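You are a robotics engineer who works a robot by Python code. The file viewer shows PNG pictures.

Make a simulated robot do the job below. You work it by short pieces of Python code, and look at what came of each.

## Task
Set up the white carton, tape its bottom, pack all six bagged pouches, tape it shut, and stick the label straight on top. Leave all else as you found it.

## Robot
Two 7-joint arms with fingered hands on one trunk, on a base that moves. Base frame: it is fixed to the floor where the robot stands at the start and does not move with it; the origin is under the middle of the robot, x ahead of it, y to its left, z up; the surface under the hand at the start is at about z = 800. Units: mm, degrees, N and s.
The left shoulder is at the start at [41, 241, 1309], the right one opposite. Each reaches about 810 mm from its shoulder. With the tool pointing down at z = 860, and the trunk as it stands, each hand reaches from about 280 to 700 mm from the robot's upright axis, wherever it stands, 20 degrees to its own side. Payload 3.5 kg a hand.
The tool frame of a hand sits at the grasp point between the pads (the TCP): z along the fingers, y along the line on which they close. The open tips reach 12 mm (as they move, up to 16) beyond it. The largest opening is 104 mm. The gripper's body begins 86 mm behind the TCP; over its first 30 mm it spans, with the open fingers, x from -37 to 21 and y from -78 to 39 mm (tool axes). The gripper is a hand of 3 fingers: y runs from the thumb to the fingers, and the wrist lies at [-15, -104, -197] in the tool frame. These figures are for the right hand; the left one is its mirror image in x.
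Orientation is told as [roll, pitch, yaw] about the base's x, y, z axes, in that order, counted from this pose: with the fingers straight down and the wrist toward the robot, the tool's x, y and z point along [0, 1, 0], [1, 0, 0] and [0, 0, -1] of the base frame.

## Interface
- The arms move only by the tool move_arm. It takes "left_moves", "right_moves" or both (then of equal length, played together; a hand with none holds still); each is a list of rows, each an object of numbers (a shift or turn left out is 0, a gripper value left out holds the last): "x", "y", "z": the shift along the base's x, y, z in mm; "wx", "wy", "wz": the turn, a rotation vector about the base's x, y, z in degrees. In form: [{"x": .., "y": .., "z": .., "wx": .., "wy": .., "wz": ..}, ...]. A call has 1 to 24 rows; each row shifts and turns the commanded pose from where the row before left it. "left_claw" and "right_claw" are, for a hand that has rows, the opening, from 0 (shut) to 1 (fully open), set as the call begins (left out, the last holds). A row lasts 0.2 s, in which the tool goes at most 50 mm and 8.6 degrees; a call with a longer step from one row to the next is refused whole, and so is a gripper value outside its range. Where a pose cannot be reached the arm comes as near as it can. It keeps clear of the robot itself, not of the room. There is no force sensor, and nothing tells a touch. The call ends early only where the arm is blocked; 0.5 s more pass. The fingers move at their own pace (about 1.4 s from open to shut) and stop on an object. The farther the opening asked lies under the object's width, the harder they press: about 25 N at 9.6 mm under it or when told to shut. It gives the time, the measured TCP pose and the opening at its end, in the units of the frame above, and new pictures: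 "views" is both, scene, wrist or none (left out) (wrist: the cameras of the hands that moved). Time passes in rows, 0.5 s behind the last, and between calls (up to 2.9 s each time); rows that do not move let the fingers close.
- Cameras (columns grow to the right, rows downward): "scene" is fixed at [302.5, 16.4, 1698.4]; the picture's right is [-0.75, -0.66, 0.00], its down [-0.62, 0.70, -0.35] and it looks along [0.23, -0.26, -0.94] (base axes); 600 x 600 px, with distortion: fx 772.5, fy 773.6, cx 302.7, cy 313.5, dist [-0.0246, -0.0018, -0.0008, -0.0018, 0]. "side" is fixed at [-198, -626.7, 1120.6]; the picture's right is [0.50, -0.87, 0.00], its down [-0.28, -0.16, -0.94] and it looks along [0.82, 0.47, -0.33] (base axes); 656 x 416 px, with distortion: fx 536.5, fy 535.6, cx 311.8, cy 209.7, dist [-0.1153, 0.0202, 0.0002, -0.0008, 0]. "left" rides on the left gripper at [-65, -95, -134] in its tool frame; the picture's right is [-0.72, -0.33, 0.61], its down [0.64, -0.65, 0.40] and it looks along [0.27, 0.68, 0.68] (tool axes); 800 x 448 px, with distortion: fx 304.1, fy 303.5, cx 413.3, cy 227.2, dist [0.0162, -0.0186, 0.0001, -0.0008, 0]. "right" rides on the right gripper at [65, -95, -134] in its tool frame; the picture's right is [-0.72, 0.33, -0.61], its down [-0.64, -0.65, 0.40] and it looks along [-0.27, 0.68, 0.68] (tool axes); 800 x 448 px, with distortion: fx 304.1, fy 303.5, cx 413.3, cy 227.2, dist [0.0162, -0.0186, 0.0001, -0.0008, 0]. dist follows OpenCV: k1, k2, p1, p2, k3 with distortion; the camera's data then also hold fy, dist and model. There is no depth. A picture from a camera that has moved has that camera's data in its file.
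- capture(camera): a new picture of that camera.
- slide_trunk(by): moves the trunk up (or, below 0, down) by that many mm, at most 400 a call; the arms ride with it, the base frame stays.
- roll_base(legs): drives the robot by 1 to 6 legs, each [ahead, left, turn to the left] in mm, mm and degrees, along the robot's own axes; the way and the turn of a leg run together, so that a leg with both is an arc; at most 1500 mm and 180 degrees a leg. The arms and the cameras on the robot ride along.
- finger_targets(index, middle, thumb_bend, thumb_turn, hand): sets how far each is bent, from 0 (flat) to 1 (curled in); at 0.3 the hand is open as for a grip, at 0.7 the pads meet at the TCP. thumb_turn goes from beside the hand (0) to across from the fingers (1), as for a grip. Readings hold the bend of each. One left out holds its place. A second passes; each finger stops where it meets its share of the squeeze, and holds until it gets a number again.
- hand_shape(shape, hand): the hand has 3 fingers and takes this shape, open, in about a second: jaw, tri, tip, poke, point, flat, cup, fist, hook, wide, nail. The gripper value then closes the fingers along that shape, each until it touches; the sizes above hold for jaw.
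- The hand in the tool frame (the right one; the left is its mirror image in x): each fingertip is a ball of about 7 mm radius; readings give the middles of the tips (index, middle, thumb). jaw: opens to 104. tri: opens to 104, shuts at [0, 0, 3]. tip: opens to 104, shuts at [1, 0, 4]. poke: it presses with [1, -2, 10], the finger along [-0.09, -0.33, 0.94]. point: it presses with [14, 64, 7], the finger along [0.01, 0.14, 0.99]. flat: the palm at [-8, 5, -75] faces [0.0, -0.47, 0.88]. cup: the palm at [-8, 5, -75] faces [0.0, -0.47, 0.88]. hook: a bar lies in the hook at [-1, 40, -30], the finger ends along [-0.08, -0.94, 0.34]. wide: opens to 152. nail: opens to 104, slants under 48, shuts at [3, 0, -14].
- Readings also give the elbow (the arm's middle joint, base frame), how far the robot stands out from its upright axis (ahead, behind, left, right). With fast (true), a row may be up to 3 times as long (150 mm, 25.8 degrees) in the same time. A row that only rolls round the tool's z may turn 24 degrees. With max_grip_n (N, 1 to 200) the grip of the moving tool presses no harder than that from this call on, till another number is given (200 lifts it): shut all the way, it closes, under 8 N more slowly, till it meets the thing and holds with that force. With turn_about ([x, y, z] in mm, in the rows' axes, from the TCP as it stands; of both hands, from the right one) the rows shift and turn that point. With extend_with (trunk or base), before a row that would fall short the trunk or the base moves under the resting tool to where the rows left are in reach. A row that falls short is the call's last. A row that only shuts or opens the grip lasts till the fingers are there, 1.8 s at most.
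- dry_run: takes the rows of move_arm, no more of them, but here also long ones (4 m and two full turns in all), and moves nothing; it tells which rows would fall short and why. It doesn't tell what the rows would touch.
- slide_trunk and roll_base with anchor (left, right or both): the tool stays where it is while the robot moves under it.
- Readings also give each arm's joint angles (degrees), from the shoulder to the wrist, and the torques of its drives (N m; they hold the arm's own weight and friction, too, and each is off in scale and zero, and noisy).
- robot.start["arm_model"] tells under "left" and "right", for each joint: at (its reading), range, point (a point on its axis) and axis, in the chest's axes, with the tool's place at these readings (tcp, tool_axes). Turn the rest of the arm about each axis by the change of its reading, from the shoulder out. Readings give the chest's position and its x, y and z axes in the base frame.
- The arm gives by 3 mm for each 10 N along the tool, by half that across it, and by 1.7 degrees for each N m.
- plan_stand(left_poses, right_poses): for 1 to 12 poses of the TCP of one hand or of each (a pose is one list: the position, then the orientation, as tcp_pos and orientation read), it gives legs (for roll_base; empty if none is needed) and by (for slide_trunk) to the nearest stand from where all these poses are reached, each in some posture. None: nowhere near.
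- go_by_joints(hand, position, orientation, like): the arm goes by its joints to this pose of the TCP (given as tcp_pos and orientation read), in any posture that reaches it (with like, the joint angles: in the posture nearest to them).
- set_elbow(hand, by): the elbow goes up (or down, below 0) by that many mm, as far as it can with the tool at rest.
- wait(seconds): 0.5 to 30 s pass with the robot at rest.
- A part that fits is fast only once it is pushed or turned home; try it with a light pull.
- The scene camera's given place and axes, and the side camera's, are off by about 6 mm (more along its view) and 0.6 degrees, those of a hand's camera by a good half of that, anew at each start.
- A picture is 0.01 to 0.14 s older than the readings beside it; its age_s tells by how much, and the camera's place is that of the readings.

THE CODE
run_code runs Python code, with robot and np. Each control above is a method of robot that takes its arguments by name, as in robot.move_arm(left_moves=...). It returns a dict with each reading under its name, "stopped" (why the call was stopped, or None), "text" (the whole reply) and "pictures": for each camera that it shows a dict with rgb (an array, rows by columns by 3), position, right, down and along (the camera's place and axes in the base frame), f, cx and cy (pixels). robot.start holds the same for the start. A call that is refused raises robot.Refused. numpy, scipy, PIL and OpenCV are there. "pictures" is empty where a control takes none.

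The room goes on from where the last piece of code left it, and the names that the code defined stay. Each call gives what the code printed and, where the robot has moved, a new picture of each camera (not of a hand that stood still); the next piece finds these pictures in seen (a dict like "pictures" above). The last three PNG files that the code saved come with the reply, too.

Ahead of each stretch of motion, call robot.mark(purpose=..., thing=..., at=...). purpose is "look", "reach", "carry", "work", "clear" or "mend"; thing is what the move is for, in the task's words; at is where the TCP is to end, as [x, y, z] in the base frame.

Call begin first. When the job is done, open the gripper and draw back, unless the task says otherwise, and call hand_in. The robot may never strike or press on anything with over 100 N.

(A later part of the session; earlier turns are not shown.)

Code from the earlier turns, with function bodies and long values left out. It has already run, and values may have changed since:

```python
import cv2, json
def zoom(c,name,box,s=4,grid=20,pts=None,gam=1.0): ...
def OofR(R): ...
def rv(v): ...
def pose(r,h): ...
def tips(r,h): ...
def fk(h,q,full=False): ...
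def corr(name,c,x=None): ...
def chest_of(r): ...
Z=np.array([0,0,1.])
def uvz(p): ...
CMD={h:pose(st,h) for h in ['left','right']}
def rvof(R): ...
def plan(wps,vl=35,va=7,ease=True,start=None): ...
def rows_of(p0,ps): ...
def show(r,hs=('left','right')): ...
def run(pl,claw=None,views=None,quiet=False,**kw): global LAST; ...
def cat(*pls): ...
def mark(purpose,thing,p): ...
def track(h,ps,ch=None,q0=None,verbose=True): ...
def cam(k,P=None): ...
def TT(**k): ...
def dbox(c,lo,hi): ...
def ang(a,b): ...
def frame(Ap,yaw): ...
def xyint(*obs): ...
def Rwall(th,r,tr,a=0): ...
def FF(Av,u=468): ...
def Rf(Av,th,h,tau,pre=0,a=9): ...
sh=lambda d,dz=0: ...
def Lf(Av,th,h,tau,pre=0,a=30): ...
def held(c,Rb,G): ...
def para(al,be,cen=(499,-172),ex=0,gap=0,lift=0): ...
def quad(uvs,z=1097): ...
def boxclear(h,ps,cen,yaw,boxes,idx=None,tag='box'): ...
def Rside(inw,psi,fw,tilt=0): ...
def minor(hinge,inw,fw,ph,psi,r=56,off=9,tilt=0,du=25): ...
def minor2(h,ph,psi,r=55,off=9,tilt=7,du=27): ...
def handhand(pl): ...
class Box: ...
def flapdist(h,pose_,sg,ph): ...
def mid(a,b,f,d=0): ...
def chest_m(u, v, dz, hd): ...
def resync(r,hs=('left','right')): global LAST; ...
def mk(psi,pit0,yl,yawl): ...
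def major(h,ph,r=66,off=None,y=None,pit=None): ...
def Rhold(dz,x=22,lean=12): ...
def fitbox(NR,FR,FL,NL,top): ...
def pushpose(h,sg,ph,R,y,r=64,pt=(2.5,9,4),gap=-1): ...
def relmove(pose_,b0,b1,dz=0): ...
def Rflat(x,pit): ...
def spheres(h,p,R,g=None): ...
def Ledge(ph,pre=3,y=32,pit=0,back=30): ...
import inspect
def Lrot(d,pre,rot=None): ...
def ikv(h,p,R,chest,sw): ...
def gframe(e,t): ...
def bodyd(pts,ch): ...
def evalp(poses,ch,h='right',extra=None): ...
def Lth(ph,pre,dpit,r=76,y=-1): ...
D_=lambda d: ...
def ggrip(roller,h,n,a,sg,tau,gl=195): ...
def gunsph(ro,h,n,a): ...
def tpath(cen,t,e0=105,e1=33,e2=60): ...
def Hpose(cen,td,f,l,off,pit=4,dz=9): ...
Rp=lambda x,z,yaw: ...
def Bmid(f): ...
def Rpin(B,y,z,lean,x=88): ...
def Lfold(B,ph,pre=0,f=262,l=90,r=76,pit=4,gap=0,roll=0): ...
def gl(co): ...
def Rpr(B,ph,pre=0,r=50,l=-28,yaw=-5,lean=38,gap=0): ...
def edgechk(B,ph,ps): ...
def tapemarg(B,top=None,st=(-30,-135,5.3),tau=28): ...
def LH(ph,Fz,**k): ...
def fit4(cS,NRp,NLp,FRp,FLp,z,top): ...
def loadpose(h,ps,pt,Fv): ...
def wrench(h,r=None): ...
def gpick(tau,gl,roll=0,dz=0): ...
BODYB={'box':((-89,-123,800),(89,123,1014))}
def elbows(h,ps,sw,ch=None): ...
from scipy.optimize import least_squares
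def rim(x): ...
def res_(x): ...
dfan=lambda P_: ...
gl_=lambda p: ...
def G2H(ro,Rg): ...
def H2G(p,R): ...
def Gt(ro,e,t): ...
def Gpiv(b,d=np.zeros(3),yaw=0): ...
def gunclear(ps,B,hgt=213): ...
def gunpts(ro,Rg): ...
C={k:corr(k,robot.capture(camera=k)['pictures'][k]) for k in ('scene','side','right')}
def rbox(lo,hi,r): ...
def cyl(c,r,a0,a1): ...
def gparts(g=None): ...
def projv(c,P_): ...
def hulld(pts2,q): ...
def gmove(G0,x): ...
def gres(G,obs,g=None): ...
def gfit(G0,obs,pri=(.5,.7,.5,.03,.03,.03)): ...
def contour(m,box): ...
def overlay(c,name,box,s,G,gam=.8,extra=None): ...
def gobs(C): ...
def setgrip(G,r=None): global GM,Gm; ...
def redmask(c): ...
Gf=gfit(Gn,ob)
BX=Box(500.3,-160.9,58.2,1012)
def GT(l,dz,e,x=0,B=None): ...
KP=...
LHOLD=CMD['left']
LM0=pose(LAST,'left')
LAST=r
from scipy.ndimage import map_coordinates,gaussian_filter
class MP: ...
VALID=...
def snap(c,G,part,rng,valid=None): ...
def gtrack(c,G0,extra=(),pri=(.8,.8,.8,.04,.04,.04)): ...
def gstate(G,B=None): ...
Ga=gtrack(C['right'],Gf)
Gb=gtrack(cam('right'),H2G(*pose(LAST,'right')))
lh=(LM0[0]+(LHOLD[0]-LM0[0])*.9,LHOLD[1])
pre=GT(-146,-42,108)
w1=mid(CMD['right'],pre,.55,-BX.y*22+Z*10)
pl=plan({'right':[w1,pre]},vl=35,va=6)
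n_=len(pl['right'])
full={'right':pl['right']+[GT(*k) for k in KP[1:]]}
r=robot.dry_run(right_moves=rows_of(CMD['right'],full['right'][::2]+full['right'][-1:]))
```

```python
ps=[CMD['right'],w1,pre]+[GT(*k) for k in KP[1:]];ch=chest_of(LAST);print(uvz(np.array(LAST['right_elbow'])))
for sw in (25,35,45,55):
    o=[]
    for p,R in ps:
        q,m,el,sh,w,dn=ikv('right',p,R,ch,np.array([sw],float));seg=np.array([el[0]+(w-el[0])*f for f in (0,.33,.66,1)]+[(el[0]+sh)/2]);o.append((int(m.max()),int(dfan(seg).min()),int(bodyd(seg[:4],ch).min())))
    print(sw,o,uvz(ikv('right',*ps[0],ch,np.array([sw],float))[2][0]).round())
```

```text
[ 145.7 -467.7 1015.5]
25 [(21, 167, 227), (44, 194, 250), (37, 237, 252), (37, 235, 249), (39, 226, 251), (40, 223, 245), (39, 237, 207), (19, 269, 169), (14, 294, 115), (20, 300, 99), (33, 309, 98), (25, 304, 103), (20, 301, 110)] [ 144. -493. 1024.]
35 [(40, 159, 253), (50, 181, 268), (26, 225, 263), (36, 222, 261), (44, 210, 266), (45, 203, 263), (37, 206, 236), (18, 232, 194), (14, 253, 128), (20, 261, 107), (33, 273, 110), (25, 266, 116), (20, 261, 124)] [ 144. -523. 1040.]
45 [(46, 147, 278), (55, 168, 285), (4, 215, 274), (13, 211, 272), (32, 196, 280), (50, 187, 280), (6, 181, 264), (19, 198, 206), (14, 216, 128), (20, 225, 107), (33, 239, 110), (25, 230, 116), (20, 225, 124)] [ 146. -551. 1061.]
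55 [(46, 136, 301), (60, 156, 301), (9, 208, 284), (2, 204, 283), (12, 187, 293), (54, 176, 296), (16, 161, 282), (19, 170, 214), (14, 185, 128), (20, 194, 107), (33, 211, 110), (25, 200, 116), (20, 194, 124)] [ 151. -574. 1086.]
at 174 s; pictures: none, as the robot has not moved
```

```python
for k in [(-131,-42,108),(-131,-5,106),(-118,9,102),(-70,8,100),(-10,8,100),(30,8,95),(70,8,85),(100,8,68),(118,9,55),(131,-5,38),(131,-60,33),(135,-62,55),(145,-62,72)]:
    q,m,el,sh,w,dn=ikv('right',*GT(*k),ch,np.array([10,20,30,40,50.]));print(k,round(dn),[q[1,i,4:].round().astype(int).tolist() for i in range(5)],q[0,2,:4].round())
```

```text
(-131, -42, 108) 536 [[-85, 26, -144], [-74, 21, -146], [-60, 16, -152], [-38, 12, -166], [-6, 10, 170]] [ 48.  17. -23.  58.]
(-131, -5, 106) 520 [[-97, 26, -131], [-90, 20, -130], [-80, 15, -132], [-63, 10, -140], [-24, 6, -171]] [ 49.  19. -23.  65.]
(-118, 9, 102) 498 [[-103, 26, -126], [-98, 19, -123], [-93, 13, -121], [-84, 7, -122], [-24, 1, -174]] [ 45.  20. -22.  74.]
(-70, 8, 100) 452 [[-117, 25, -114], [-119, 19, -105], [-126, 12, -90], [-151, 7, -58], [156, 7, 3]] [ 37.  21. -21.  90.]
(-10, 8, 100) 401 [[-134, 26, -98], [-142, 21, -83], [-157, 16, -60], [179, 15, -30], [156, 17, 0]] [ 29.  22. -22. 104.]
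(30, 8, 95) 363 [[-141, 24, -96], [-155, 19, -76], [-176, 17, -48], [161, 18, -20], [145, 22, 3]] [ 22.  22. -24. 115.]
(70, 8, 85) 324 [[-145, 17, -102], [-172, 14, -71], [157, 15, -34], [137, 20, -9], [127, 27, 6]] [ 16.  23. -29. 124.]
(100, 8, 68) 301 [[-99, 7, -166], [110, 3, -12], [97, 12, 5], [97, 21, 9], [98, 30, 12]] [  9.  24. -37. 129.]
(118, 9, 55) 299 [[-35, 12, 115], [16, 10, 66], [53, 16, 32], [69, 24, 19], [78, 33, 14]] [  6.  26. -43. 130.]
(131, -5, 38) 325 [[-26, 29, 87], [-5, 27, 68], [17, 28, 48], [36, 32, 32], [49, 38, 20]] [  3.  27. -49. 124.]
(131, -60, 33) 378 [[-22, 44, 76], [-8, 42, 64], [7, 41, 51], [21, 43, 39], [34, 47, 29]] [  1.  26. -51. 111.]
(135, -62, 55) 345 [[-11, 26, 87], [13, 26, 66], [33, 29, 48], [48, 35, 36], [60, 42, 27]] [  2.  27. -48. 119.]
(145, -62, 72) 326 [[5, 11, 87], [46, 15, 49], [65, 22, 33], [76, 31, 26], [82, 40, 23]] [  3.  27. -45. 124.]
at 174 s; pictures: none, as the robot has not moved
```

```python
for k in [(-146,-42,108),(-131,-42,108),(-131,-5,106),(-118,9,102),(-70,8,100),(-10,8,100),(70,8,85),(100,8,68),(131,-5,38),(131,-60,33),(145,-62,72)]:
    q,m,el,sh,w,dn=ikv('right',*GT(*k),ch,np.array([55,65,75.]));print(k,[q[1,i].round().astype(int).tolist() for i in range(3)],uvz(el[1]).round(),dfan(el[1]).round())
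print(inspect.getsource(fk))
q,m,el,sh,w,dn=ikv('right',*CMD['right'],ch,np.arange(10,80,10.));print(q[0].round(),q[1].round())
```

```text
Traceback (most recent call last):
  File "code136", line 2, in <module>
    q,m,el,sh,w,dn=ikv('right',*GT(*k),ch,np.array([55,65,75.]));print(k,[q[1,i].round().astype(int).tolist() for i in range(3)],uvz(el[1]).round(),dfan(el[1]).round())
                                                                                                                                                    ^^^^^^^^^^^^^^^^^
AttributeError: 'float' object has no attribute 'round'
at 174 s; pictures: none, as the robot has not moved
```

```python
for k in [(-146,-42,108),(-131,-42,108),(-131,-5,106),(-118,9,102),(-70,8,100),(-10,8,100),(70,8,85),(100,8,68),(131,-5,38),(131,-60,33),(145,-62,72)]:
    q,m,el,sh,w,dn=ikv('right',*GT(*k),ch,np.array([55,65,75.]));print(k,[q[1,i].round().astype(int).tolist() for i in range(3)],uvz(el[1]).round(),round(dfan(el[1])))
q,m,el,sh,w,dn=ikv('right',*CMD['right'],ch,np.arange(10,80,10.));print(q[0].round(),q[1].round())
```

```text
(-146, -42, 108) [[58, 25, -49, 51, 6, 14, 163], [62, 27, -60, 51, 31, 16, 146], [66, 29, -71, 51, 51, 18, 135]] [ 289. -464. 1142.] 205
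(-131, -42, 108) [[56, 27, -48, 58, 12, 10, 157], [60, 30, -59, 58, 43, 13, 134], [65, 32, -71, 58, 63, 17, 122]] [ 280. -477. 1135.] 192
(-131, -5, 106) [[57, 29, -48, 65, 9, 5, 159], [62, 33, -59, 65, 57, 8, 119], [67, 35, -70, 65, 77, 14, 108]] [ 280. -491. 1147.] 184
(-118, 9, 102) [[54, 32, -46, 74, 65, 3, 100], [60, 35, -58, 74, 87, 9, 86], [66, 38, -70, 74, 95, 15, 87]] [ 271. -505. 1144.] 172
(-70, 8, 100) [[47, 35, -45, 90, 137, 9, 25], [54, 39, -56, 90, 122, 15, 47], [62, 43, -69, 90, 118, 21, 59]] [ 249. -526. 1129.] 156
(-10, 8, 100) [[41, 37, -44, 104, 148, 19, 12], [48, 42, -56, 104, 137, 24, 30], [58, 46, -69, 104, 131, 30, 42]] [ 228. -540. 1118.] 148
(70, 8, 85) [[31, 39, -51, 124, 124, 31, 12], [41, 44, -62, 124, 121, 38, 21], [52, 47, -75, 124, 120, 46, 28]] [ 203. -547. 1098.] 151
(100, 8, 68) [[28, 39, -59, 129, 99, 35, 13], [38, 43, -71, 129, 101, 44, 15], [50, 45, -84, 129, 103, 53, 18]] [ 194. -542. 1085.] 157
(131, -5, 38) [[25, 38, -75, 124, 55, 42, 16], [36, 39, -87, 124, 64, 49, 9], [47, 39, -99, 124, 70, 58, 5]] [ 184. -525. 1064.] 173
(131, -60, 33) [[22, 35, -77, 111, 39, 50, 24], [32, 36, -89, 111, 49, 56, 16], [41, 35, -100, 111, 58, 63, 11]] [ 170. -513. 1047.] 189
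(145, -62, 72) [[24, 38, -70, 124, 85, 44, 23], [35, 40, -82, 124, 90, 53, 22], [46, 40, -95, 124, 94, 63, 22]] [ 181. -530. 1067.] 171
[[  21.   15.   12.   98.   55.  -11.   65.]
 [  19.   22.    5.   98.   16.   -6.  111.]
 [  19.   29.   -2.   98.  -45.   -8.  178.]
 [  20.   36.   -9.   98.  -62.  -14. -158.]
 [  22.   44.  -17.   98.  -66.  -21. -147.]
 [  26.   50.  -27.   98.  -67.  -29. -139.]
 [  33.   56.  -39.   98.  -66.  -36. -134.]] [[  21.   15.   12.   98. -125.   11. -115.]
 [  19.   22.    5.   98. -164.    6.  -69.]
 [  19.   29.   -2.   98.  135.    8.   -2.]
 [  20.   36.   -9.   98.  118.   14.   22.]
 [  22.   44.  -17.   98.  114.   21.   33.]
 [  26.   50.  -27.   98.  113.   29.   41.]
 [  33.   56.  -39.   98.  114.   36.   46.]]
at 174 s; pictures: none, as the robot has not moved
```

```python
def jpath(h,q0,q1,n=12):
    cp,cR=chest_of(LAST);o=[];el=[]
    for f in np.linspace(0,1,n):
        P_,Rt,pts,_=fk(h,q0+(q1-q0)*f,True);o.append((cp+cR@P_,cR@Rt));el.append(cp+cR@pts[3])
    return o,np.array(el)
q0=np.array(LAST['right_joint angles'])
for tgt in [GT(-146,-42,108),GT(-156,-30,104,x=-15),GT(-158,-20,102,x=-30)]:
    q1=ikv('right',*tgt,ch,np.array([68.]))[0][1,0];o,el=jpath('right',q0,q1);print(q1.round(),(o[0][0]-CMD['right'][0]).round(1),dfan(el).min().round());gunclear(o,BX);print([BX.loc(H2G(*p)[0]).round().tolist() for p in o[::2]]);print([round(np.degrees(np.arccos(H2G(*p)[1][2,0]))) for p in o])
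```

```text
[ 63.  28. -63.  51.  38.  16. 142.] [-1.6 -1.   1.6] 198.0
gun box/board [(90, 166), (50, 142), (26, 121), (10, 106), (2, 97), (-5, 89), (-10, 81), (-13, 72), (-13, 62), (-9, 53), (-1, 44), (11, 35)]
[[-188.0, -169.0, -2.0], [-100.0, -158.0, -1.0], [-35.0, -140.0, -5.0], [4.0, -126.0, -16.0], [19.0, -123.0, -29.0], [11.0, -134.0, -40.0]]
[3, 5, 8, 10, 12, 13, 14, 15, 16, 17, 17, 18]
[ 63.  31. -62.  54.  38.  17. 139.] [-1.6 -1.   1.6] 189.0
gun box/board [(90, 166), (53, 144), (31, 126), (15, 111), (8, 103), (2, 95), (-2, 88), (-3, 80), (-2, 72), (2, 63), (10, 54), (21, 46)]
[[-188.0, -169.0, -2.0], [-104.0, -161.0, 4.0], [-44.0, -146.0, 3.0], [-7.0, -135.0, -6.0], [6.0, -133.0, -17.0], [-3.0, -145.0, -28.0]]
[3, 5, 7, 9, 10, 11, 11, 12, 13, 13, 14, 14]
[ 62.  34. -61.  59.  39.  17. 137.] [-1.6 -1.   1.6] 178.0
gun box/board [(90, 166), (55, 146), (33, 131), (18, 117), (13, 110), (7, 103), (3, 96), (1, 89), (2, 82), (6, 74), (13, 66), (23, 58)]
[[-188.0, -169.0, -2.0], [-109.0, -162.0, 8.0], [-52.0, -149.0, 10.0], [-19.0, -139.0, 4.0], [-8.0, -138.0, -7.0], [-18.0, -148.0, -17.0]]
[3, 5, 6, 8, 8, 9, 10, 10, 10, 11, 11, 12]
at 174 s; pictures: none, as the robot has not moved
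```

```python
tgt=GT(-178,-12,99,x=-55)
q1=ikv('right',*tgt,ch,np.array([68.]))[0][1,0]; o,el=jpath('right',q0,q1); print(q1.round(),dfan(el).min().round()); gunclear(o,BX); boxclear('right',o,BX.P(0,0,0),BX.yaw,BODYB)
mn=min((dbox(BX.loc(c2),(-89,-122,-213),(89,122,0))-r2).min() for p in o for G_ in [H2G(*p)] for c2,r2 in [gunsph(G_[0],*G_[1].T)])
if mn>20:
    mark('carry','tape gun',pre[0])
    r=robot.go_by_joints(hand='right',position=[float(v) for v in tgt[0]],orientation=[float(v) for v in OofR(tgt[1])],like=[float(v) for v in q1]);LAST=r;print(r['stopped']);CMD['right']=tgt;show(r)
    print(uvz(np.array(r['right_elbow'])))
```

```text
[ 63.  36. -59.  56.  30.  21. 145.] 174.0
gun box/board [(90, 166), (58, 146), (39, 132), (27, 116), (23, 108), (20, 100), (18, 93), (18, 86), (21, 79), (26, 72), (34, 66), (43, 60)]
right box {'box': (96, 8, 15)}
at 174 s; pictures: none, as the robot has not moved
```

```python
tgt=GT(-184,-12,98,x=-62)
q1=ikv('right',*tgt,ch,np.array([68.]))[0][1,0];o,el=jpath('right',q0,q1);print(q1.round(),dfan(el).min().round());gunclear(o,BX)
mark('carry','tape gun',pre[0])
r=robot.go_by_joints(hand='right',position=[float(v) for v in tgt[0]],orientation=[float(v) for v in OofR(tgt[1])],like=[float(v) for v in q1]);LAST=r;print(r['stopped']);CMD['right']=tgt;show(r)
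print(uvz(np.array(r['right_elbow'])))
cR=corr('right',robot.capture(camera='right')['pictures']['right']);Gb=gtrack(cR,H2G(*pose(LAST,'right')));gstate(Gb);setgrip(Gb)
r=robot.dry_run(right_moves=rows_of(CMD['right'],[GT(*k) for k in [(-146,-42,108),(-131,-42,108),(-131,-5,106),(-118,9,102),(-70,8,100),(-10,8,100),(30,8,95),(70,8,85),(100,8,68),(118,9,55),(131,-5,38),(131,-60,33),(135,-62,55),(145,-62,72)]]));print(r['text'])
```

```text
[ 63.  36. -59.  55.  28.  22. 146.] 173.0
gun box/board [(90, 166), (59, 145), (41, 132), (29, 116), (26, 106), (24, 99), (23, 92), (23, 85), (27, 77), (32, 71), (40, 64), (49, 59)]
None
left uvz [459.8 -72.9 958. ] xyz [ 436.  -163.1  958. ] err [-0.2 -0.7  1.3] [-0.4  0.1 -0.1] gap 0.0 q [62, 28, -71, 74, 118, -51, -77]
right uvz [ 709.7 -308.  1185.5] xyz [ 634.  -443.3 1185.5] err [ 0.7 -0.1 -1.2] [-0.1  0.1  0. ] gap 12.8 q [63, 36, -60, 56, 28, 22, 146]
[ 280.1 -505.3 1157.6]
gun shift [-0.6 -0.9 -1.3  0.5  2.1 -0.4] rms 0.36 [41, 32, 14]
roller [ -54.3 -182.   -13. ] e 98.5 axis yaw/tilt [ 0.3 -2. ]
grip [194.4  37.    4.9] [[0.94, 0.01, 0.33], [0.01, 1.0, -0.04], [0.33, -0.04, -0.94]]
right hand would fall short: row 11, 12, 13 (row 11: the arm would meet the robot's body; short by 42.0 mm and 10.0 degrees; another posture of the arm reaches the last pose; with extend_with the robot looks for a place from which the rows are in reach)
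right fingertips at the last pose, as now bent (base frame): [[321.0, -175.0, 1156.0], [328.0, -173.0, 1142.0], [298.0, -161.0, 1141.0]]
at 176 s; pictures: scene, right, left, side
```

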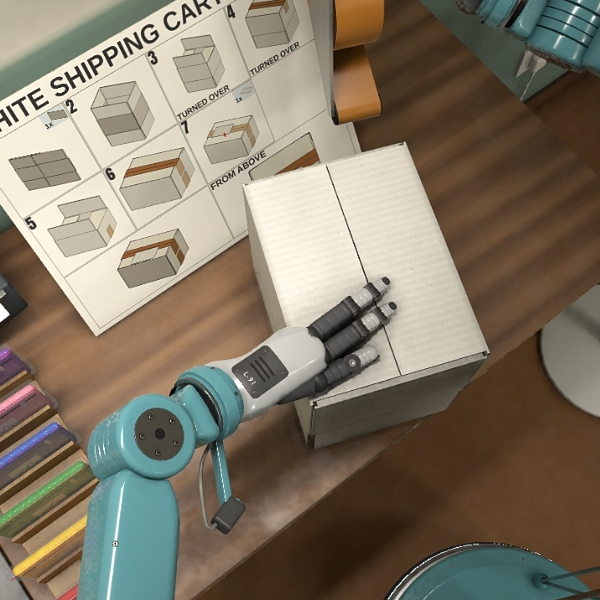

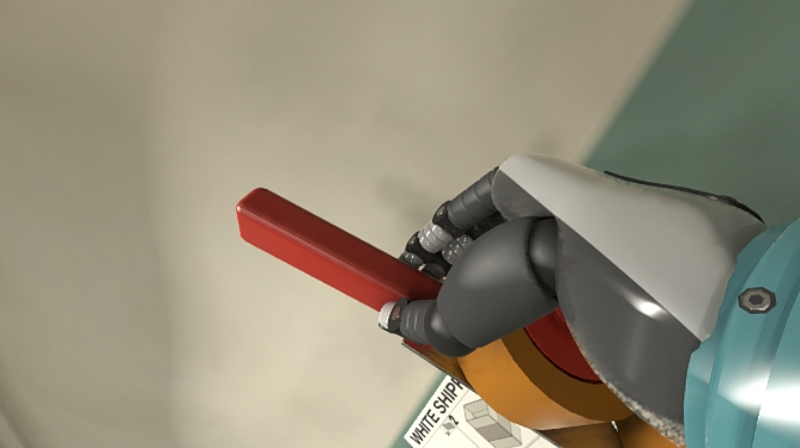

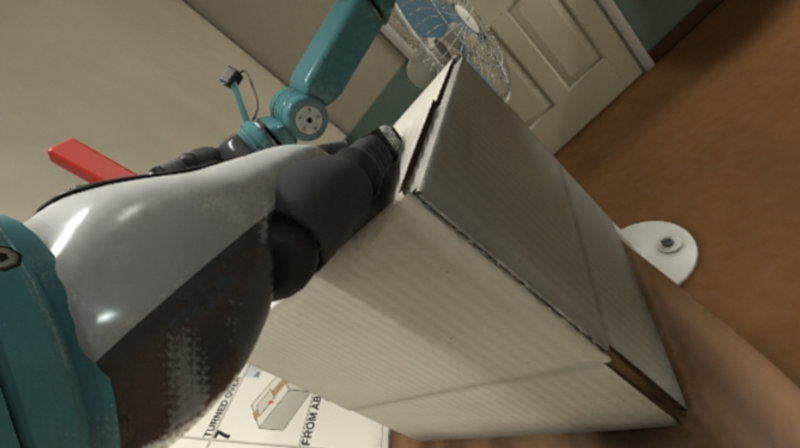

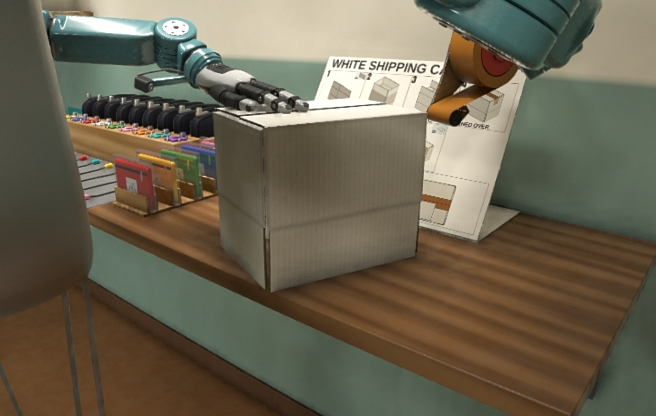

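```python
print(LAST['right_fingertips'],LAST['right_bend'],[(Gb[1].T@(t-Gb[0])).round(1) for t in tips(LAST,'right')])
overlay(cam('side'),'a.png',(380,0,560,160),6,Gb);overlay(cam('scene'),'b.png',(290,0,450,180),6,Gb);zoom(cam('right'),'c.png',(340,180,520,370),5,20,None,.6)
```

```text
[[5.4, 12.6, 4.6], [-10.4, 13.2, 3.6], [-1.4, -18.3, 3.3]] [0.66, 0.65, 0.62, 1.0] [array([201.1,  49.4,   1.8]), array([185.9,  50. ,  -2.5]), array([194. ,  18.6,   2.1])]
at 176 s; pictures: a.png, b.png, c.png
```

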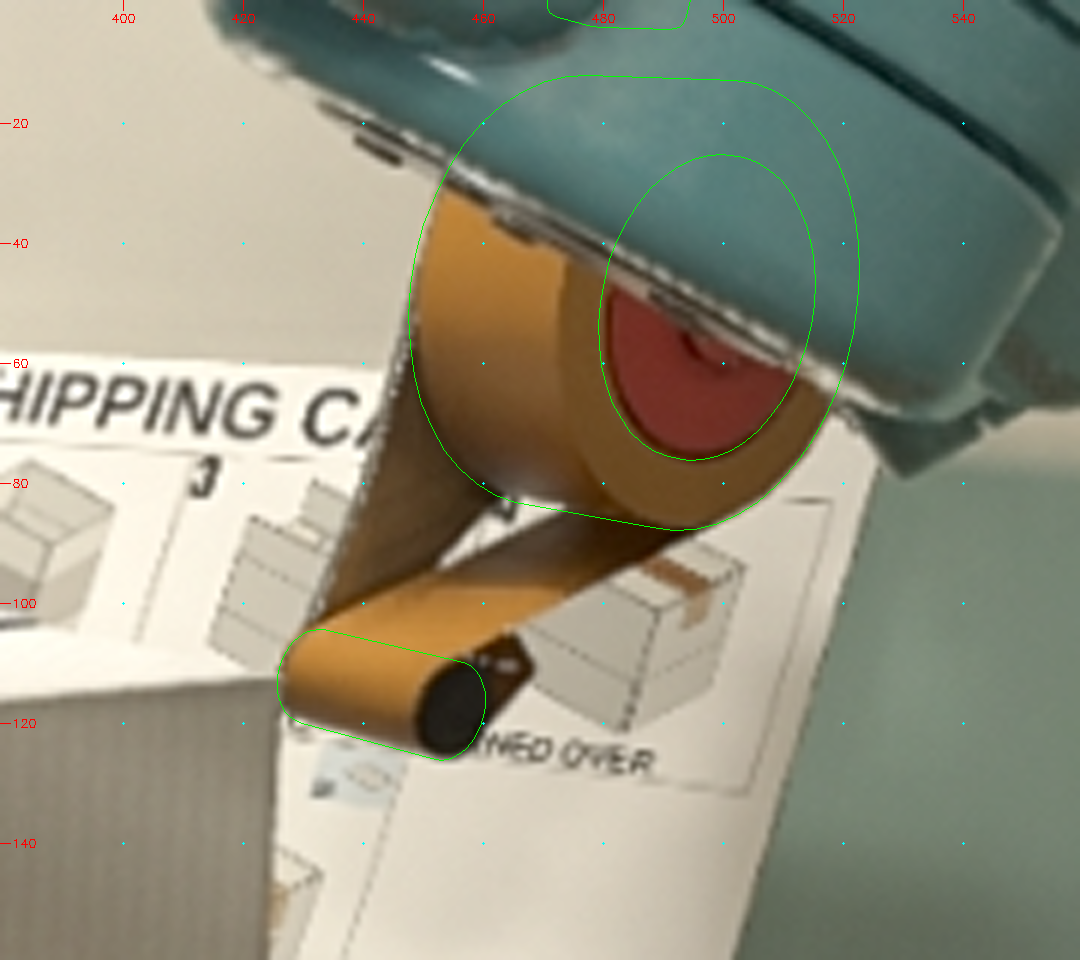

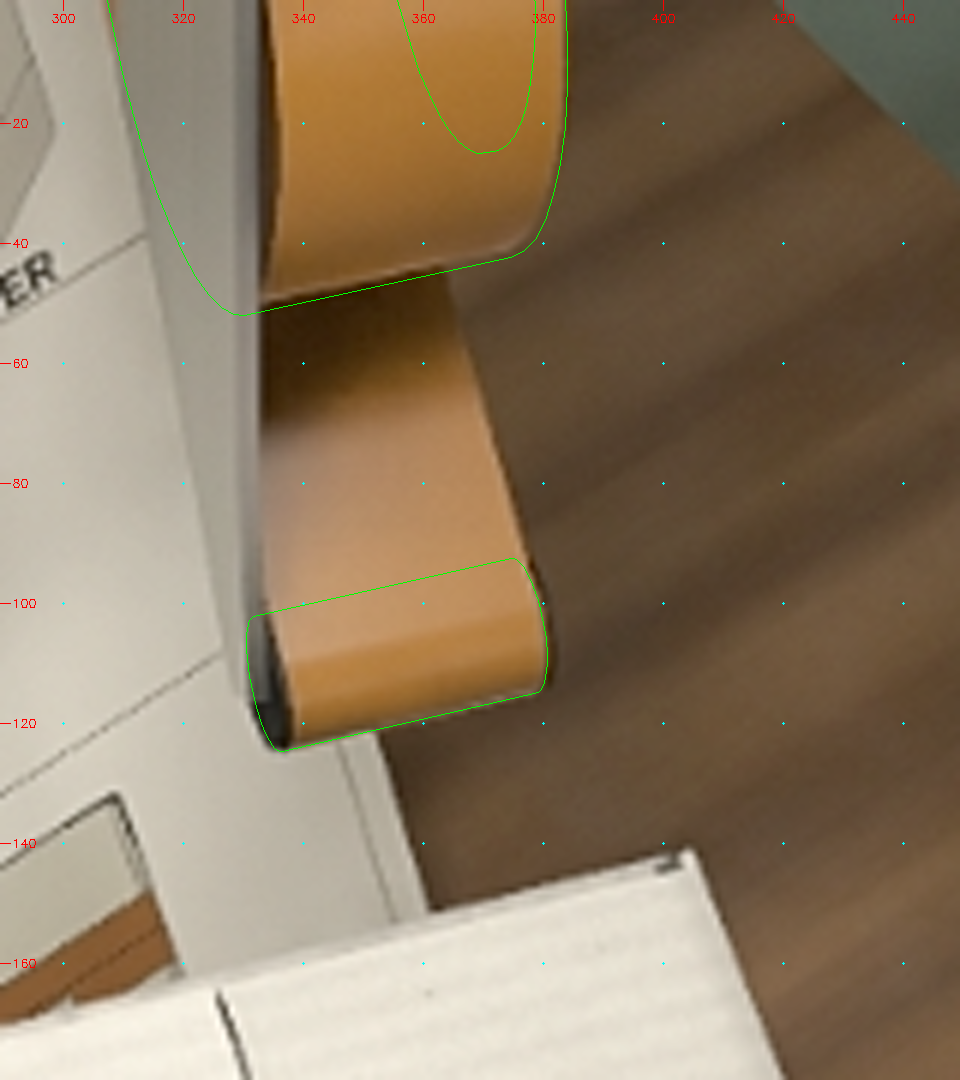

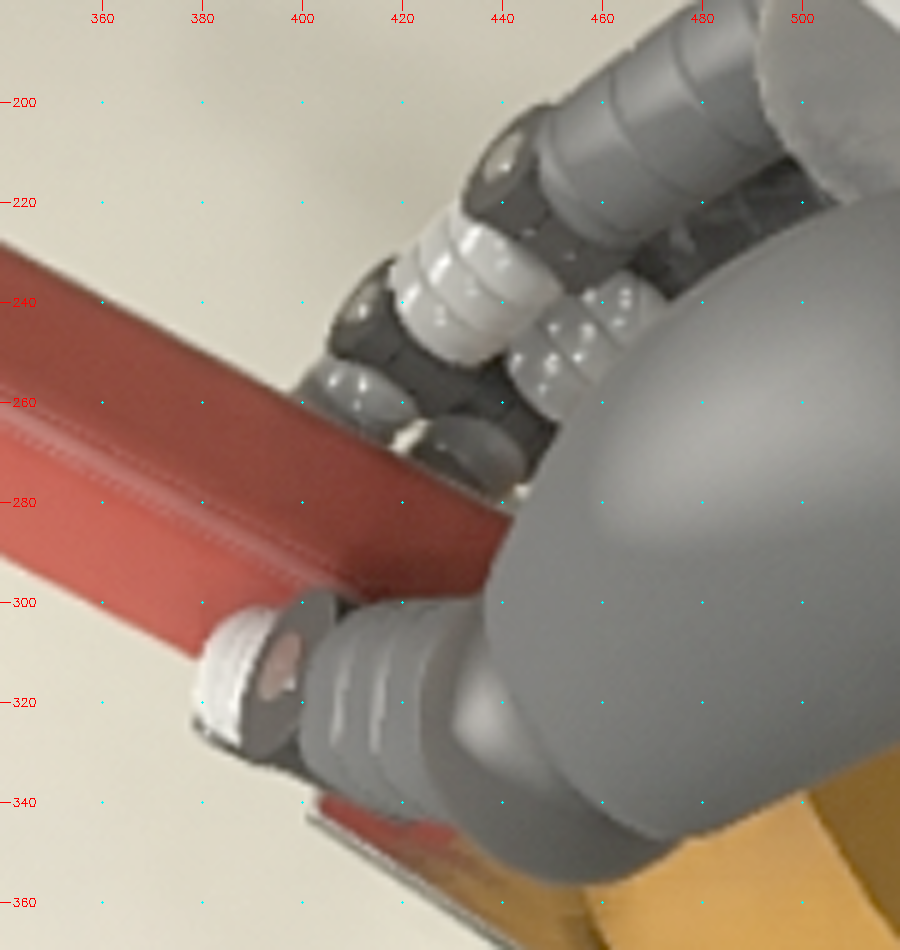

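```python
pa=plan({'right':[GT(-160,-35,104,x=-18),GT(-143,-45,108)]},vl=25,va=6);n_=len(pa['right']);pa['left']=[mid(LM0,lh,min(1,(i+1)/3),Z*0) for i in range(n_)]
K1=[(-134,-46,108),(-126,-46,108),(-126,-43,108),(-126,-33,108),(-126,-22,107),(-126,-11,106),(-125,-2,105),(-121,4,104),(-113,6.5,103),(-102,7,102),(-90,7,102),(-78,7,101),(-70,7,101)]
pb={'right':[GT(*k) for k in K1],'left':[lh]*len(K1)};pl=cat(pa,pb);gunclear(pa['right'],BX);print(len(pl['right']))
mark('work','tape on the bottom seam of the white carton',pb['right'][-1][0])
r=run(pl);print(wrench('left'),wrench('right'),r['right_fingertips'])
def look(n1=(280,100,440,260),n2=(310,10,520,170)):
    global C,Gb
    C={k:corr(k,robot.capture(camera=k)['pictures'][k]) for k in ('scene','side','right','left')}
    Gb=gtrack(C['right'],H2G(*pose(LAST,'right')));gstate(Gb)
    if n1: overlay(C['scene'],'a.png',n1,min(6,1100/(n1[2]-n1[0])),Gb)
    if n2: overlay(C['side'],'b.png',n2,min(6,1200/(n2[2]-n2[0])),Gb)
look()
```

```text
gun box/board [(43, 55), (36, 48), (27, 42), (15, 37), (8, 36)]
18
right uvz [ 633.9 -216.2 1202.6] xyz [ 578.1 -338.2 1202.6] err [ 0.6 -1.1 -0.2] [-0.3 -0.6 -0. ] gap 13.6 q [42, 30, -33, 89, 22, -8, 131]
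left uvz [461.1 -74.  958.1] xyz [ 437.1 -164.4  958.1] err [ 0.8 -3.8  7.9] [-1.9  0.7 -0.2] gap 0.0 q [62, 28, -71, 74, 118, -51, -77]
(array([  5.2, -32.7,  35.3]), array([-1.1,  0.4, -0.1])) (array([ 5.2, -5.5, -0.4]), array([-0.2, -0.4, -0. ])) [[6.6, 12.3, 4.3], [-11.6, 16.4, 5.2], [-6.0, -15.4, 1.9]]
gun shift [  0.  -11.3  -2.8  -1.1  -1.9   5.3] rms 2.61 [42, 13, 4]
roller [ -3.4 -79.4   2.6] e 95.0 axis yaw/tilt [-0.9  2. ]
at 180 s; pictures: scene, right, side, a.png, b.png
```

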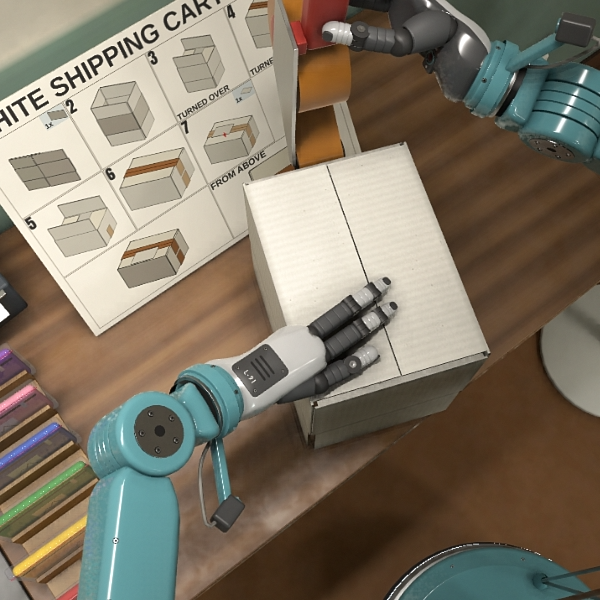

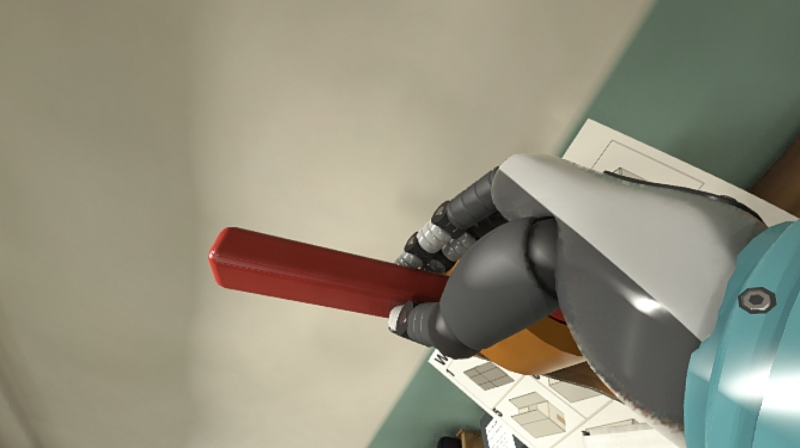

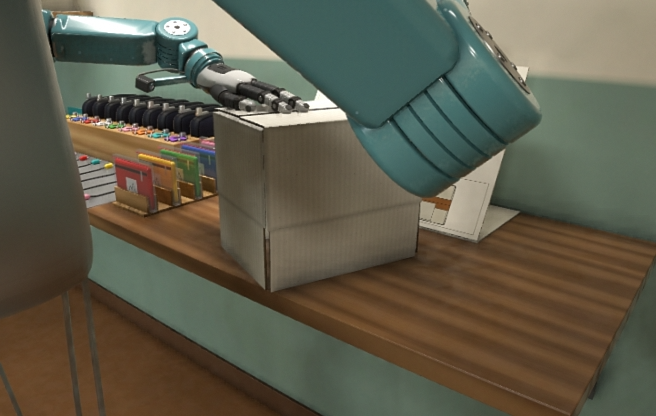

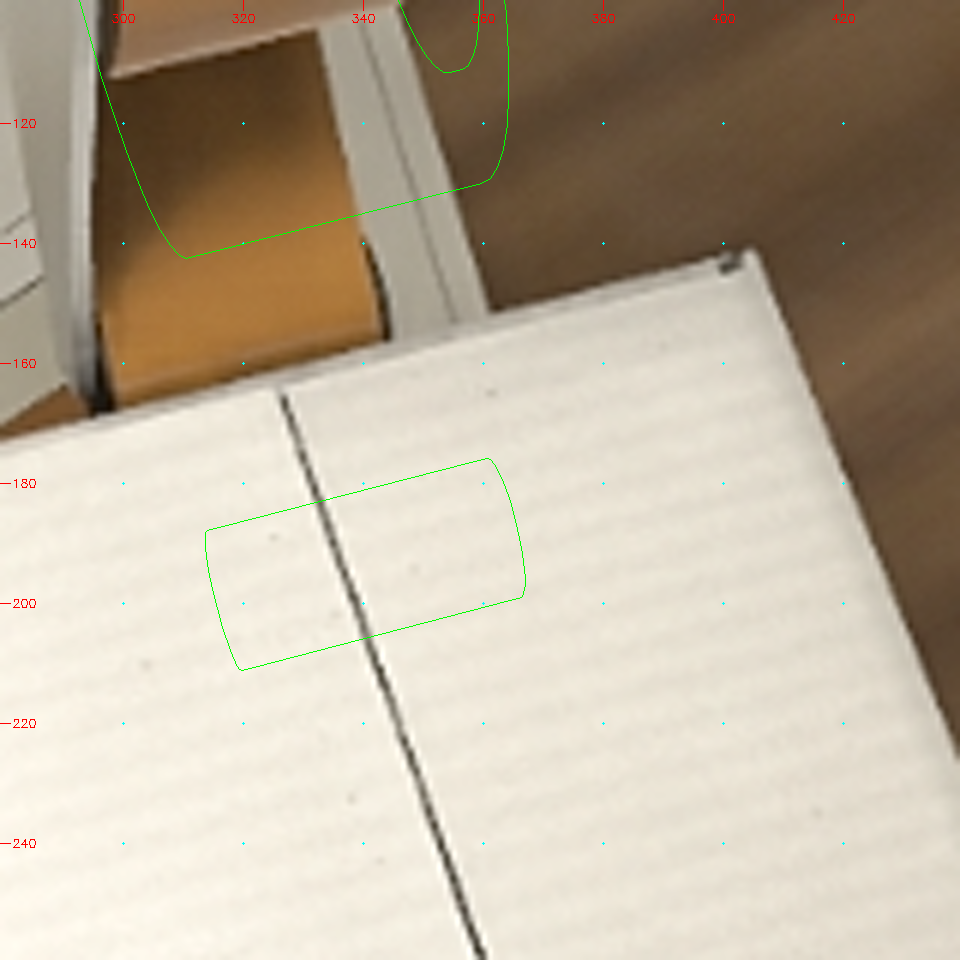

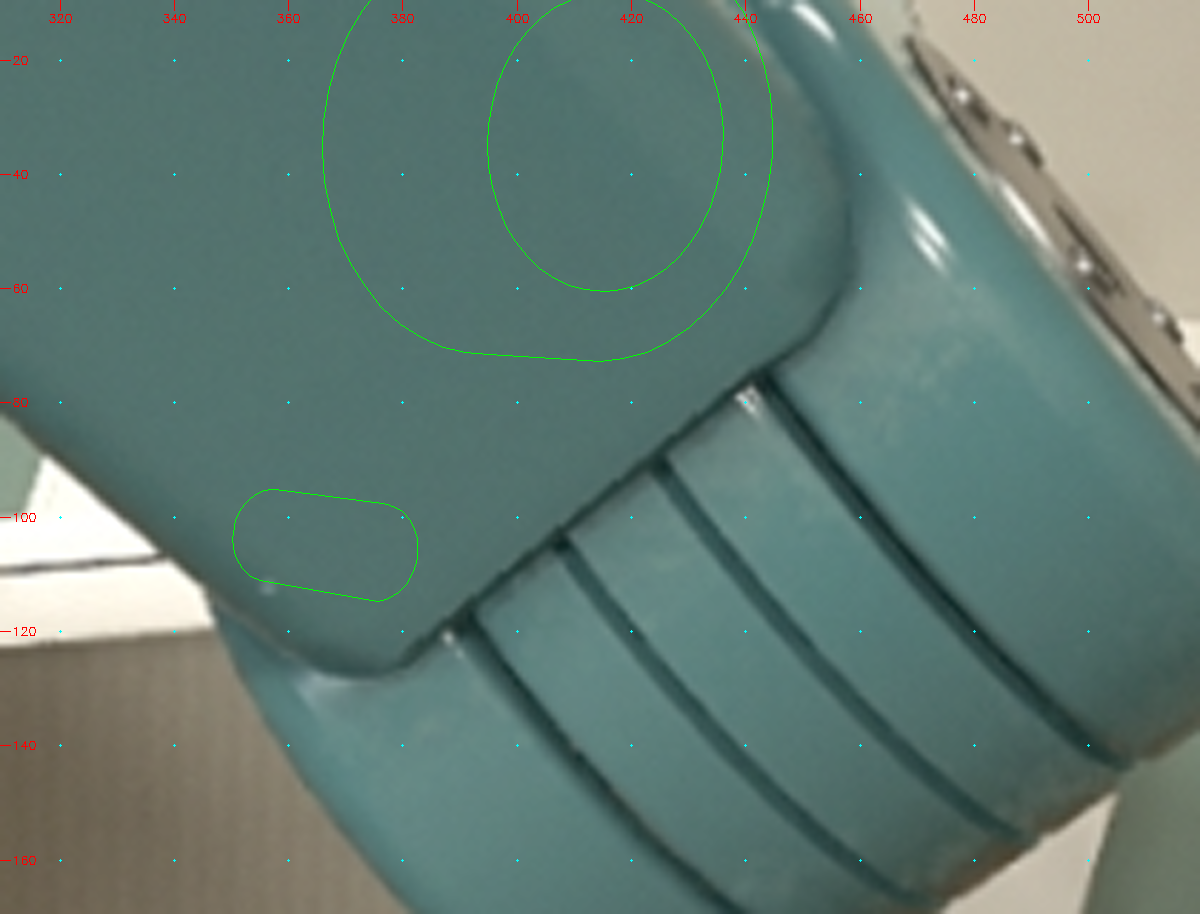

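```python
P28=C
Gi=gmove(H2G(*pose(LAST,'right')),np.array([0,0,0,0,0,18.]))
Gb=gtrack(C['right'],Gi,extra=[(C['scene'],'roller',[(344,152),(343,145),(294.5,163),(294,158)]),(C['scene'],'roll',[(300,111.5),(320,106),(344,99),(351,80),(350,50)])],pri=(.5,.5,.5,.03,.03,.01));gstate(Gb)
print([(Gb[1].T@(t-Gb[0])).round(1) for t in tips(LAST,'right')],LAST['right_bend'],LAST['right_joint torques'])
overlay(C['scene'],'a.png',(250,0,440,190),6,Gb);overlay(C['right'],'c.png',(180,160,700,448),2.4,Gb);zoom(C['left'],'b.png',(0,0,500,300),2.5,0,None,.8)
```

```text
gun shift [-1.6  1.6 -0.2  0.6  0.7  0.3] rms 0.48 [42, 18, 4, 5]
roller [   1.8 -136.4   -7.8] e 82.0 axis yaw/tilt [ 0.7 -0.7]
[array([198.9,  49.6,   2.8]), array([181.6,  48.2,  -4.1]), array([195.3,  19.3,   1.7])] [0.66, 0.62, 0.62, 1.0] [13.91, 0.98, 4.97, 5.46, 0.14, 1.77, 0.36]
at 180 s; pictures: a.png, c.png, b.png
```

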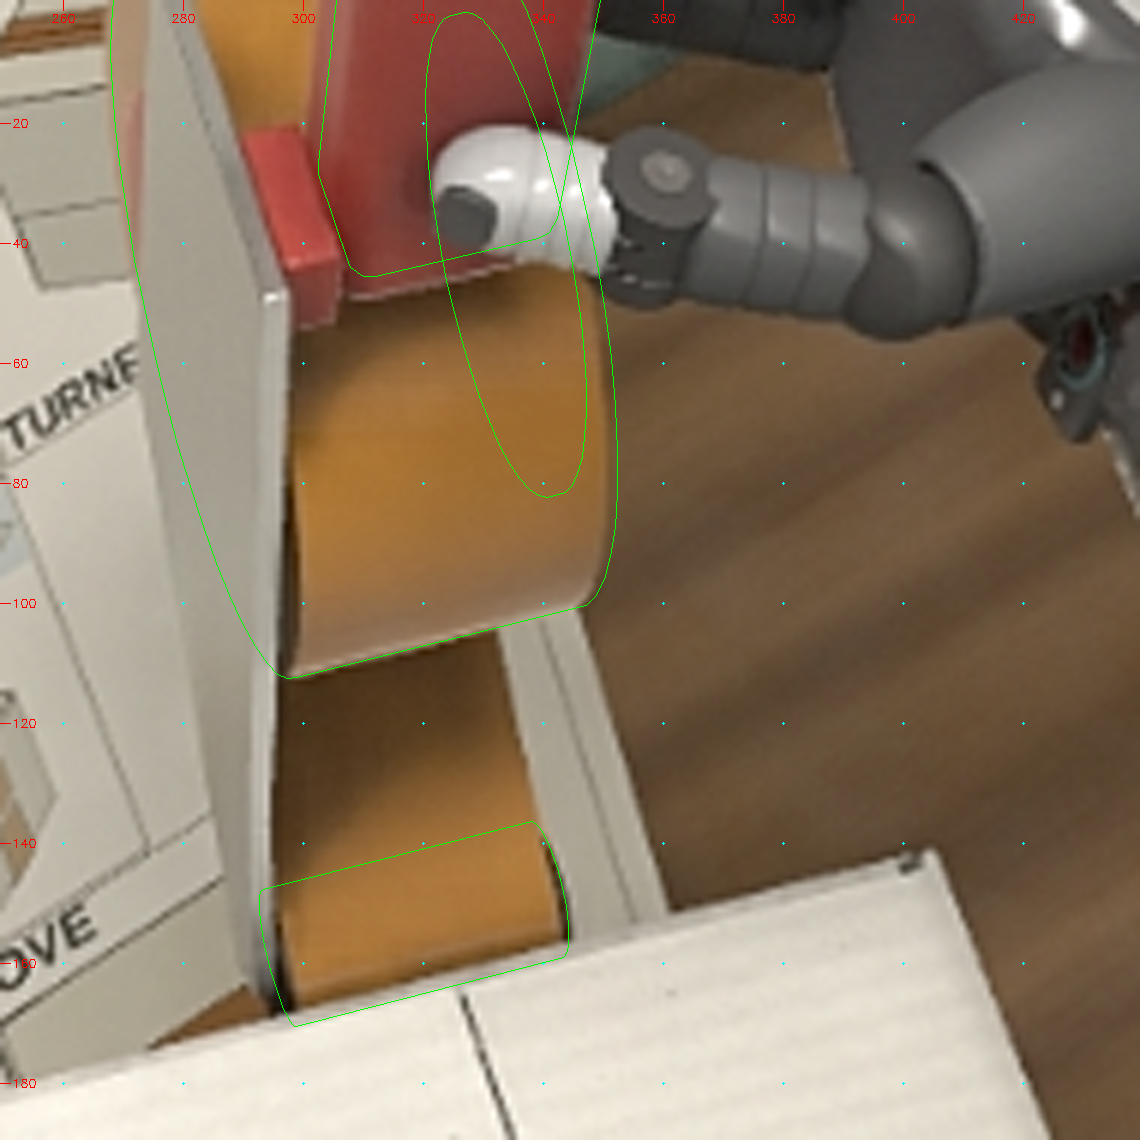

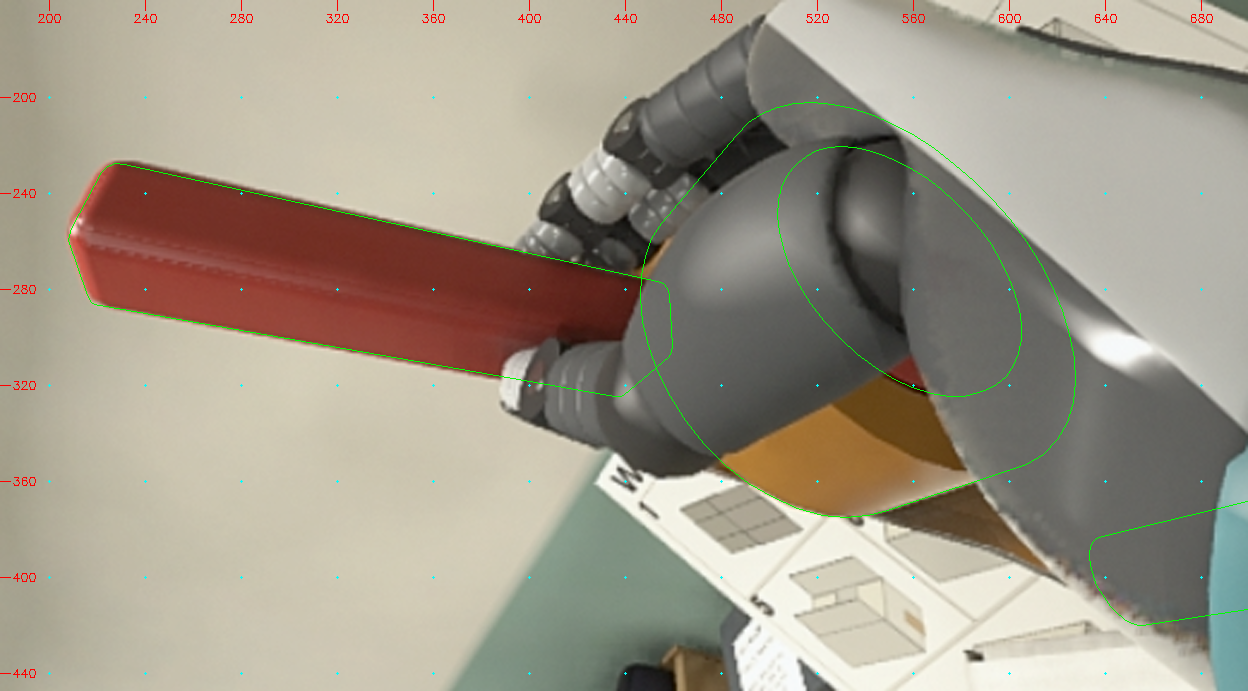

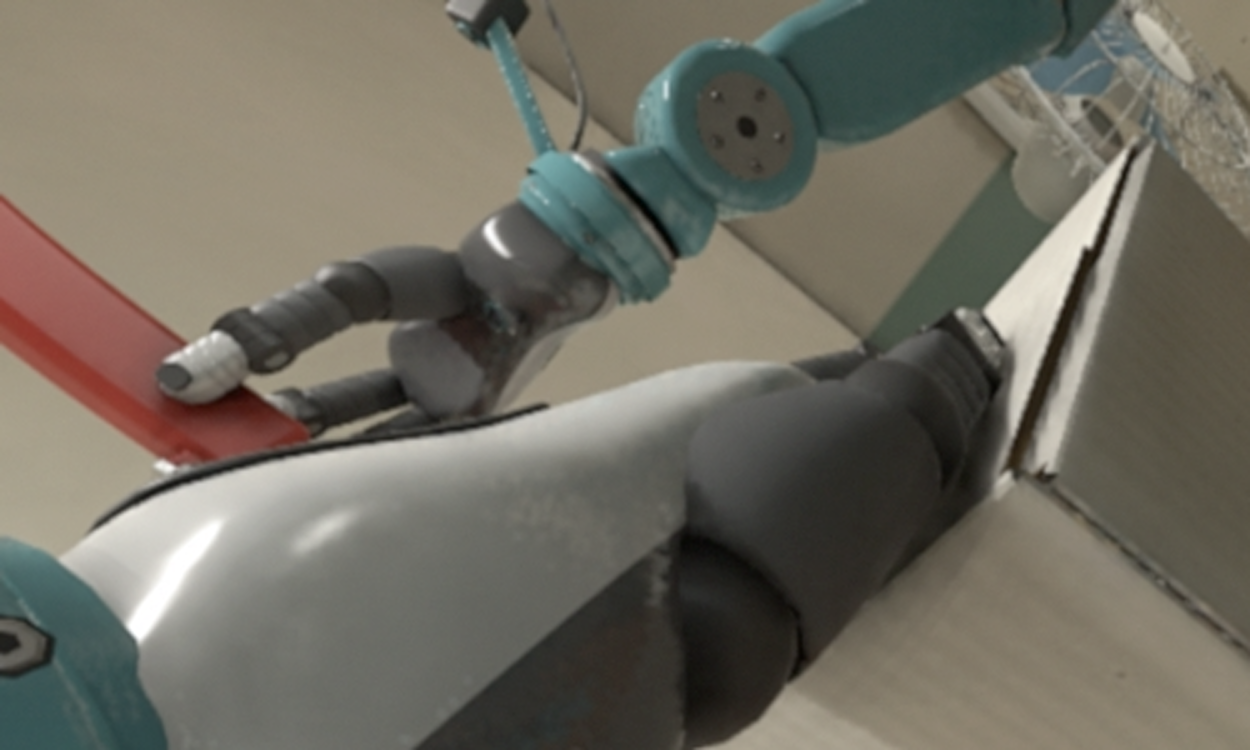

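```python
def GD(l,dz,e,dl=0,x=0,B=None):
    """hand pose for the roller at (l,dz), the gun at e, the grip twisted by dl degrees"""
    B=B or BX;ro,Rg=Gt(B.P(x,l,dz),e,B.y);pc=ro+Rg@np.array([193,35,0.]);p,R=G2H(ro,Rg);Rr_=rv(-Rg[:,2]*dl);return pc+Rr_@(p-pc),Rr_@R
t_=GD(-135,-8,82,19);print(t_[0]-CMD['right'][0],rvof(t_[1]@CMD['right'][1].T))
K2=[(-135,-7,87,14),(-134.5,-6,92,10),(-134,-4,97,7),(-133,1,100,6),(-130,7,102,6),(-124,10,104,4),(-116,11,105,0),(-106,11,105,-4),(-95,10.5,105,-6),(-83,10,105,-7),(-72,10,105,-7)]
wr=[GD(*k,x=-1) for k in K2];print([BX.loc(p).round().tolist() for p,R in wr]);track('right',wr)
mark('mend','tape on the bottom seam of the white carton',wr[-1][0])
r=run({'right':wr});print(wrench('left'),wrench('right'),r['right_fingertips'],r['right_joint torques'])
def look(dl=0,n1=(250,60,440,260),n2=None):
    global C,Gb
    C={k:corr(k,robot.capture(camera=k)['pictures'][k]) for k in ('scene','side','right','left')}
    G0_=H2G(*pose(LAST,'right'));hc=contour(redmask(C['right']),(120,100,372,340))
    d0=min(range(-30,31,3),key=lambda d:np.abs(gres(gmove(G0_,np.array([0,0,0,0,0,d*1.])),[(C['right'],'handle',hc)])).mean());print('twist about',d0)
    Gb=gtrack(C['right'],gmove(G0_,np.array([0,0,0,0,0,d0*1.])),pri=(.6,.6,.6,.04,.03,.01));gstate(Gb)
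    if n1: overlay(C['scene'],'a.png',n1,min(6,1100/(n1[2]-n1[0])),Gb)
    if n2: overlay(C['side'],'b.png',n2,min(6,1200/(n2[2]-n2[0])),Gb)
look()
```

```text
[ 1.4 -0.9 -1.8] [-0.  0.  0.]
[[-6.0, -162.0, 189.0], [-6.0, -178.0, 187.0], [-6.0, -195.0, 184.0], [-6.0, -203.0, 186.0], [-6.0, -207.0, 189.0], [-6.0, -207.0, 189.0], [-6.0, -202.0, 189.0], [-6.0, -192.0, 189.0], [-6.0, -181.0, 189.0], [-6.0, -169.0, 188.0], [-6.0, -158.0, 188.0]]
right [(45, 52, 14), (50, 43, 10), (50, 53, 40), (50, 53, 2), (45, 51, 5), (45, 51, 0), (50, 53, 5), (60, 57, 10), (60, 58, 6), (65, 60, 10), (70, 56, 8)] [ 59.  40. -62.  84. 107.  15.  63.]
right uvz [ 646.2 -223.4 1199.7] xyz [ 588.7 -347.7 1199.7] err [-0.6 -2.  -0.8] [ 0.2  0.2 -0.1] gap 13.9 q [45, 30, -36, 84, 26, -3, 128]
(array([ -0.1, -24.3,  32.1]), array([-1.1,  0.4, -0.1])) (array([-0.2, -7.9, -2.6]), array([ 0.1,  0.1, -0.1])) [[6.0, 13.1, 3.8], [-10.9, 12.3, 2.7], [5.1, -18.5, 2.9]] [15.07, 1.72, 6.03, 4.81, -0.12, 1.71, 0.1]
twist about -6
gun shift [ 2.9 -1.2 -0.7  5.7  0.1 -0.9] rms 0.45 [41, 15, 11]
roller [ -5.1 -71.6  12.6] e 105.2 axis yaw/tilt [ 5.4 -1.7]
at 183 s; pictures: scene, right, left, side, a.png
```

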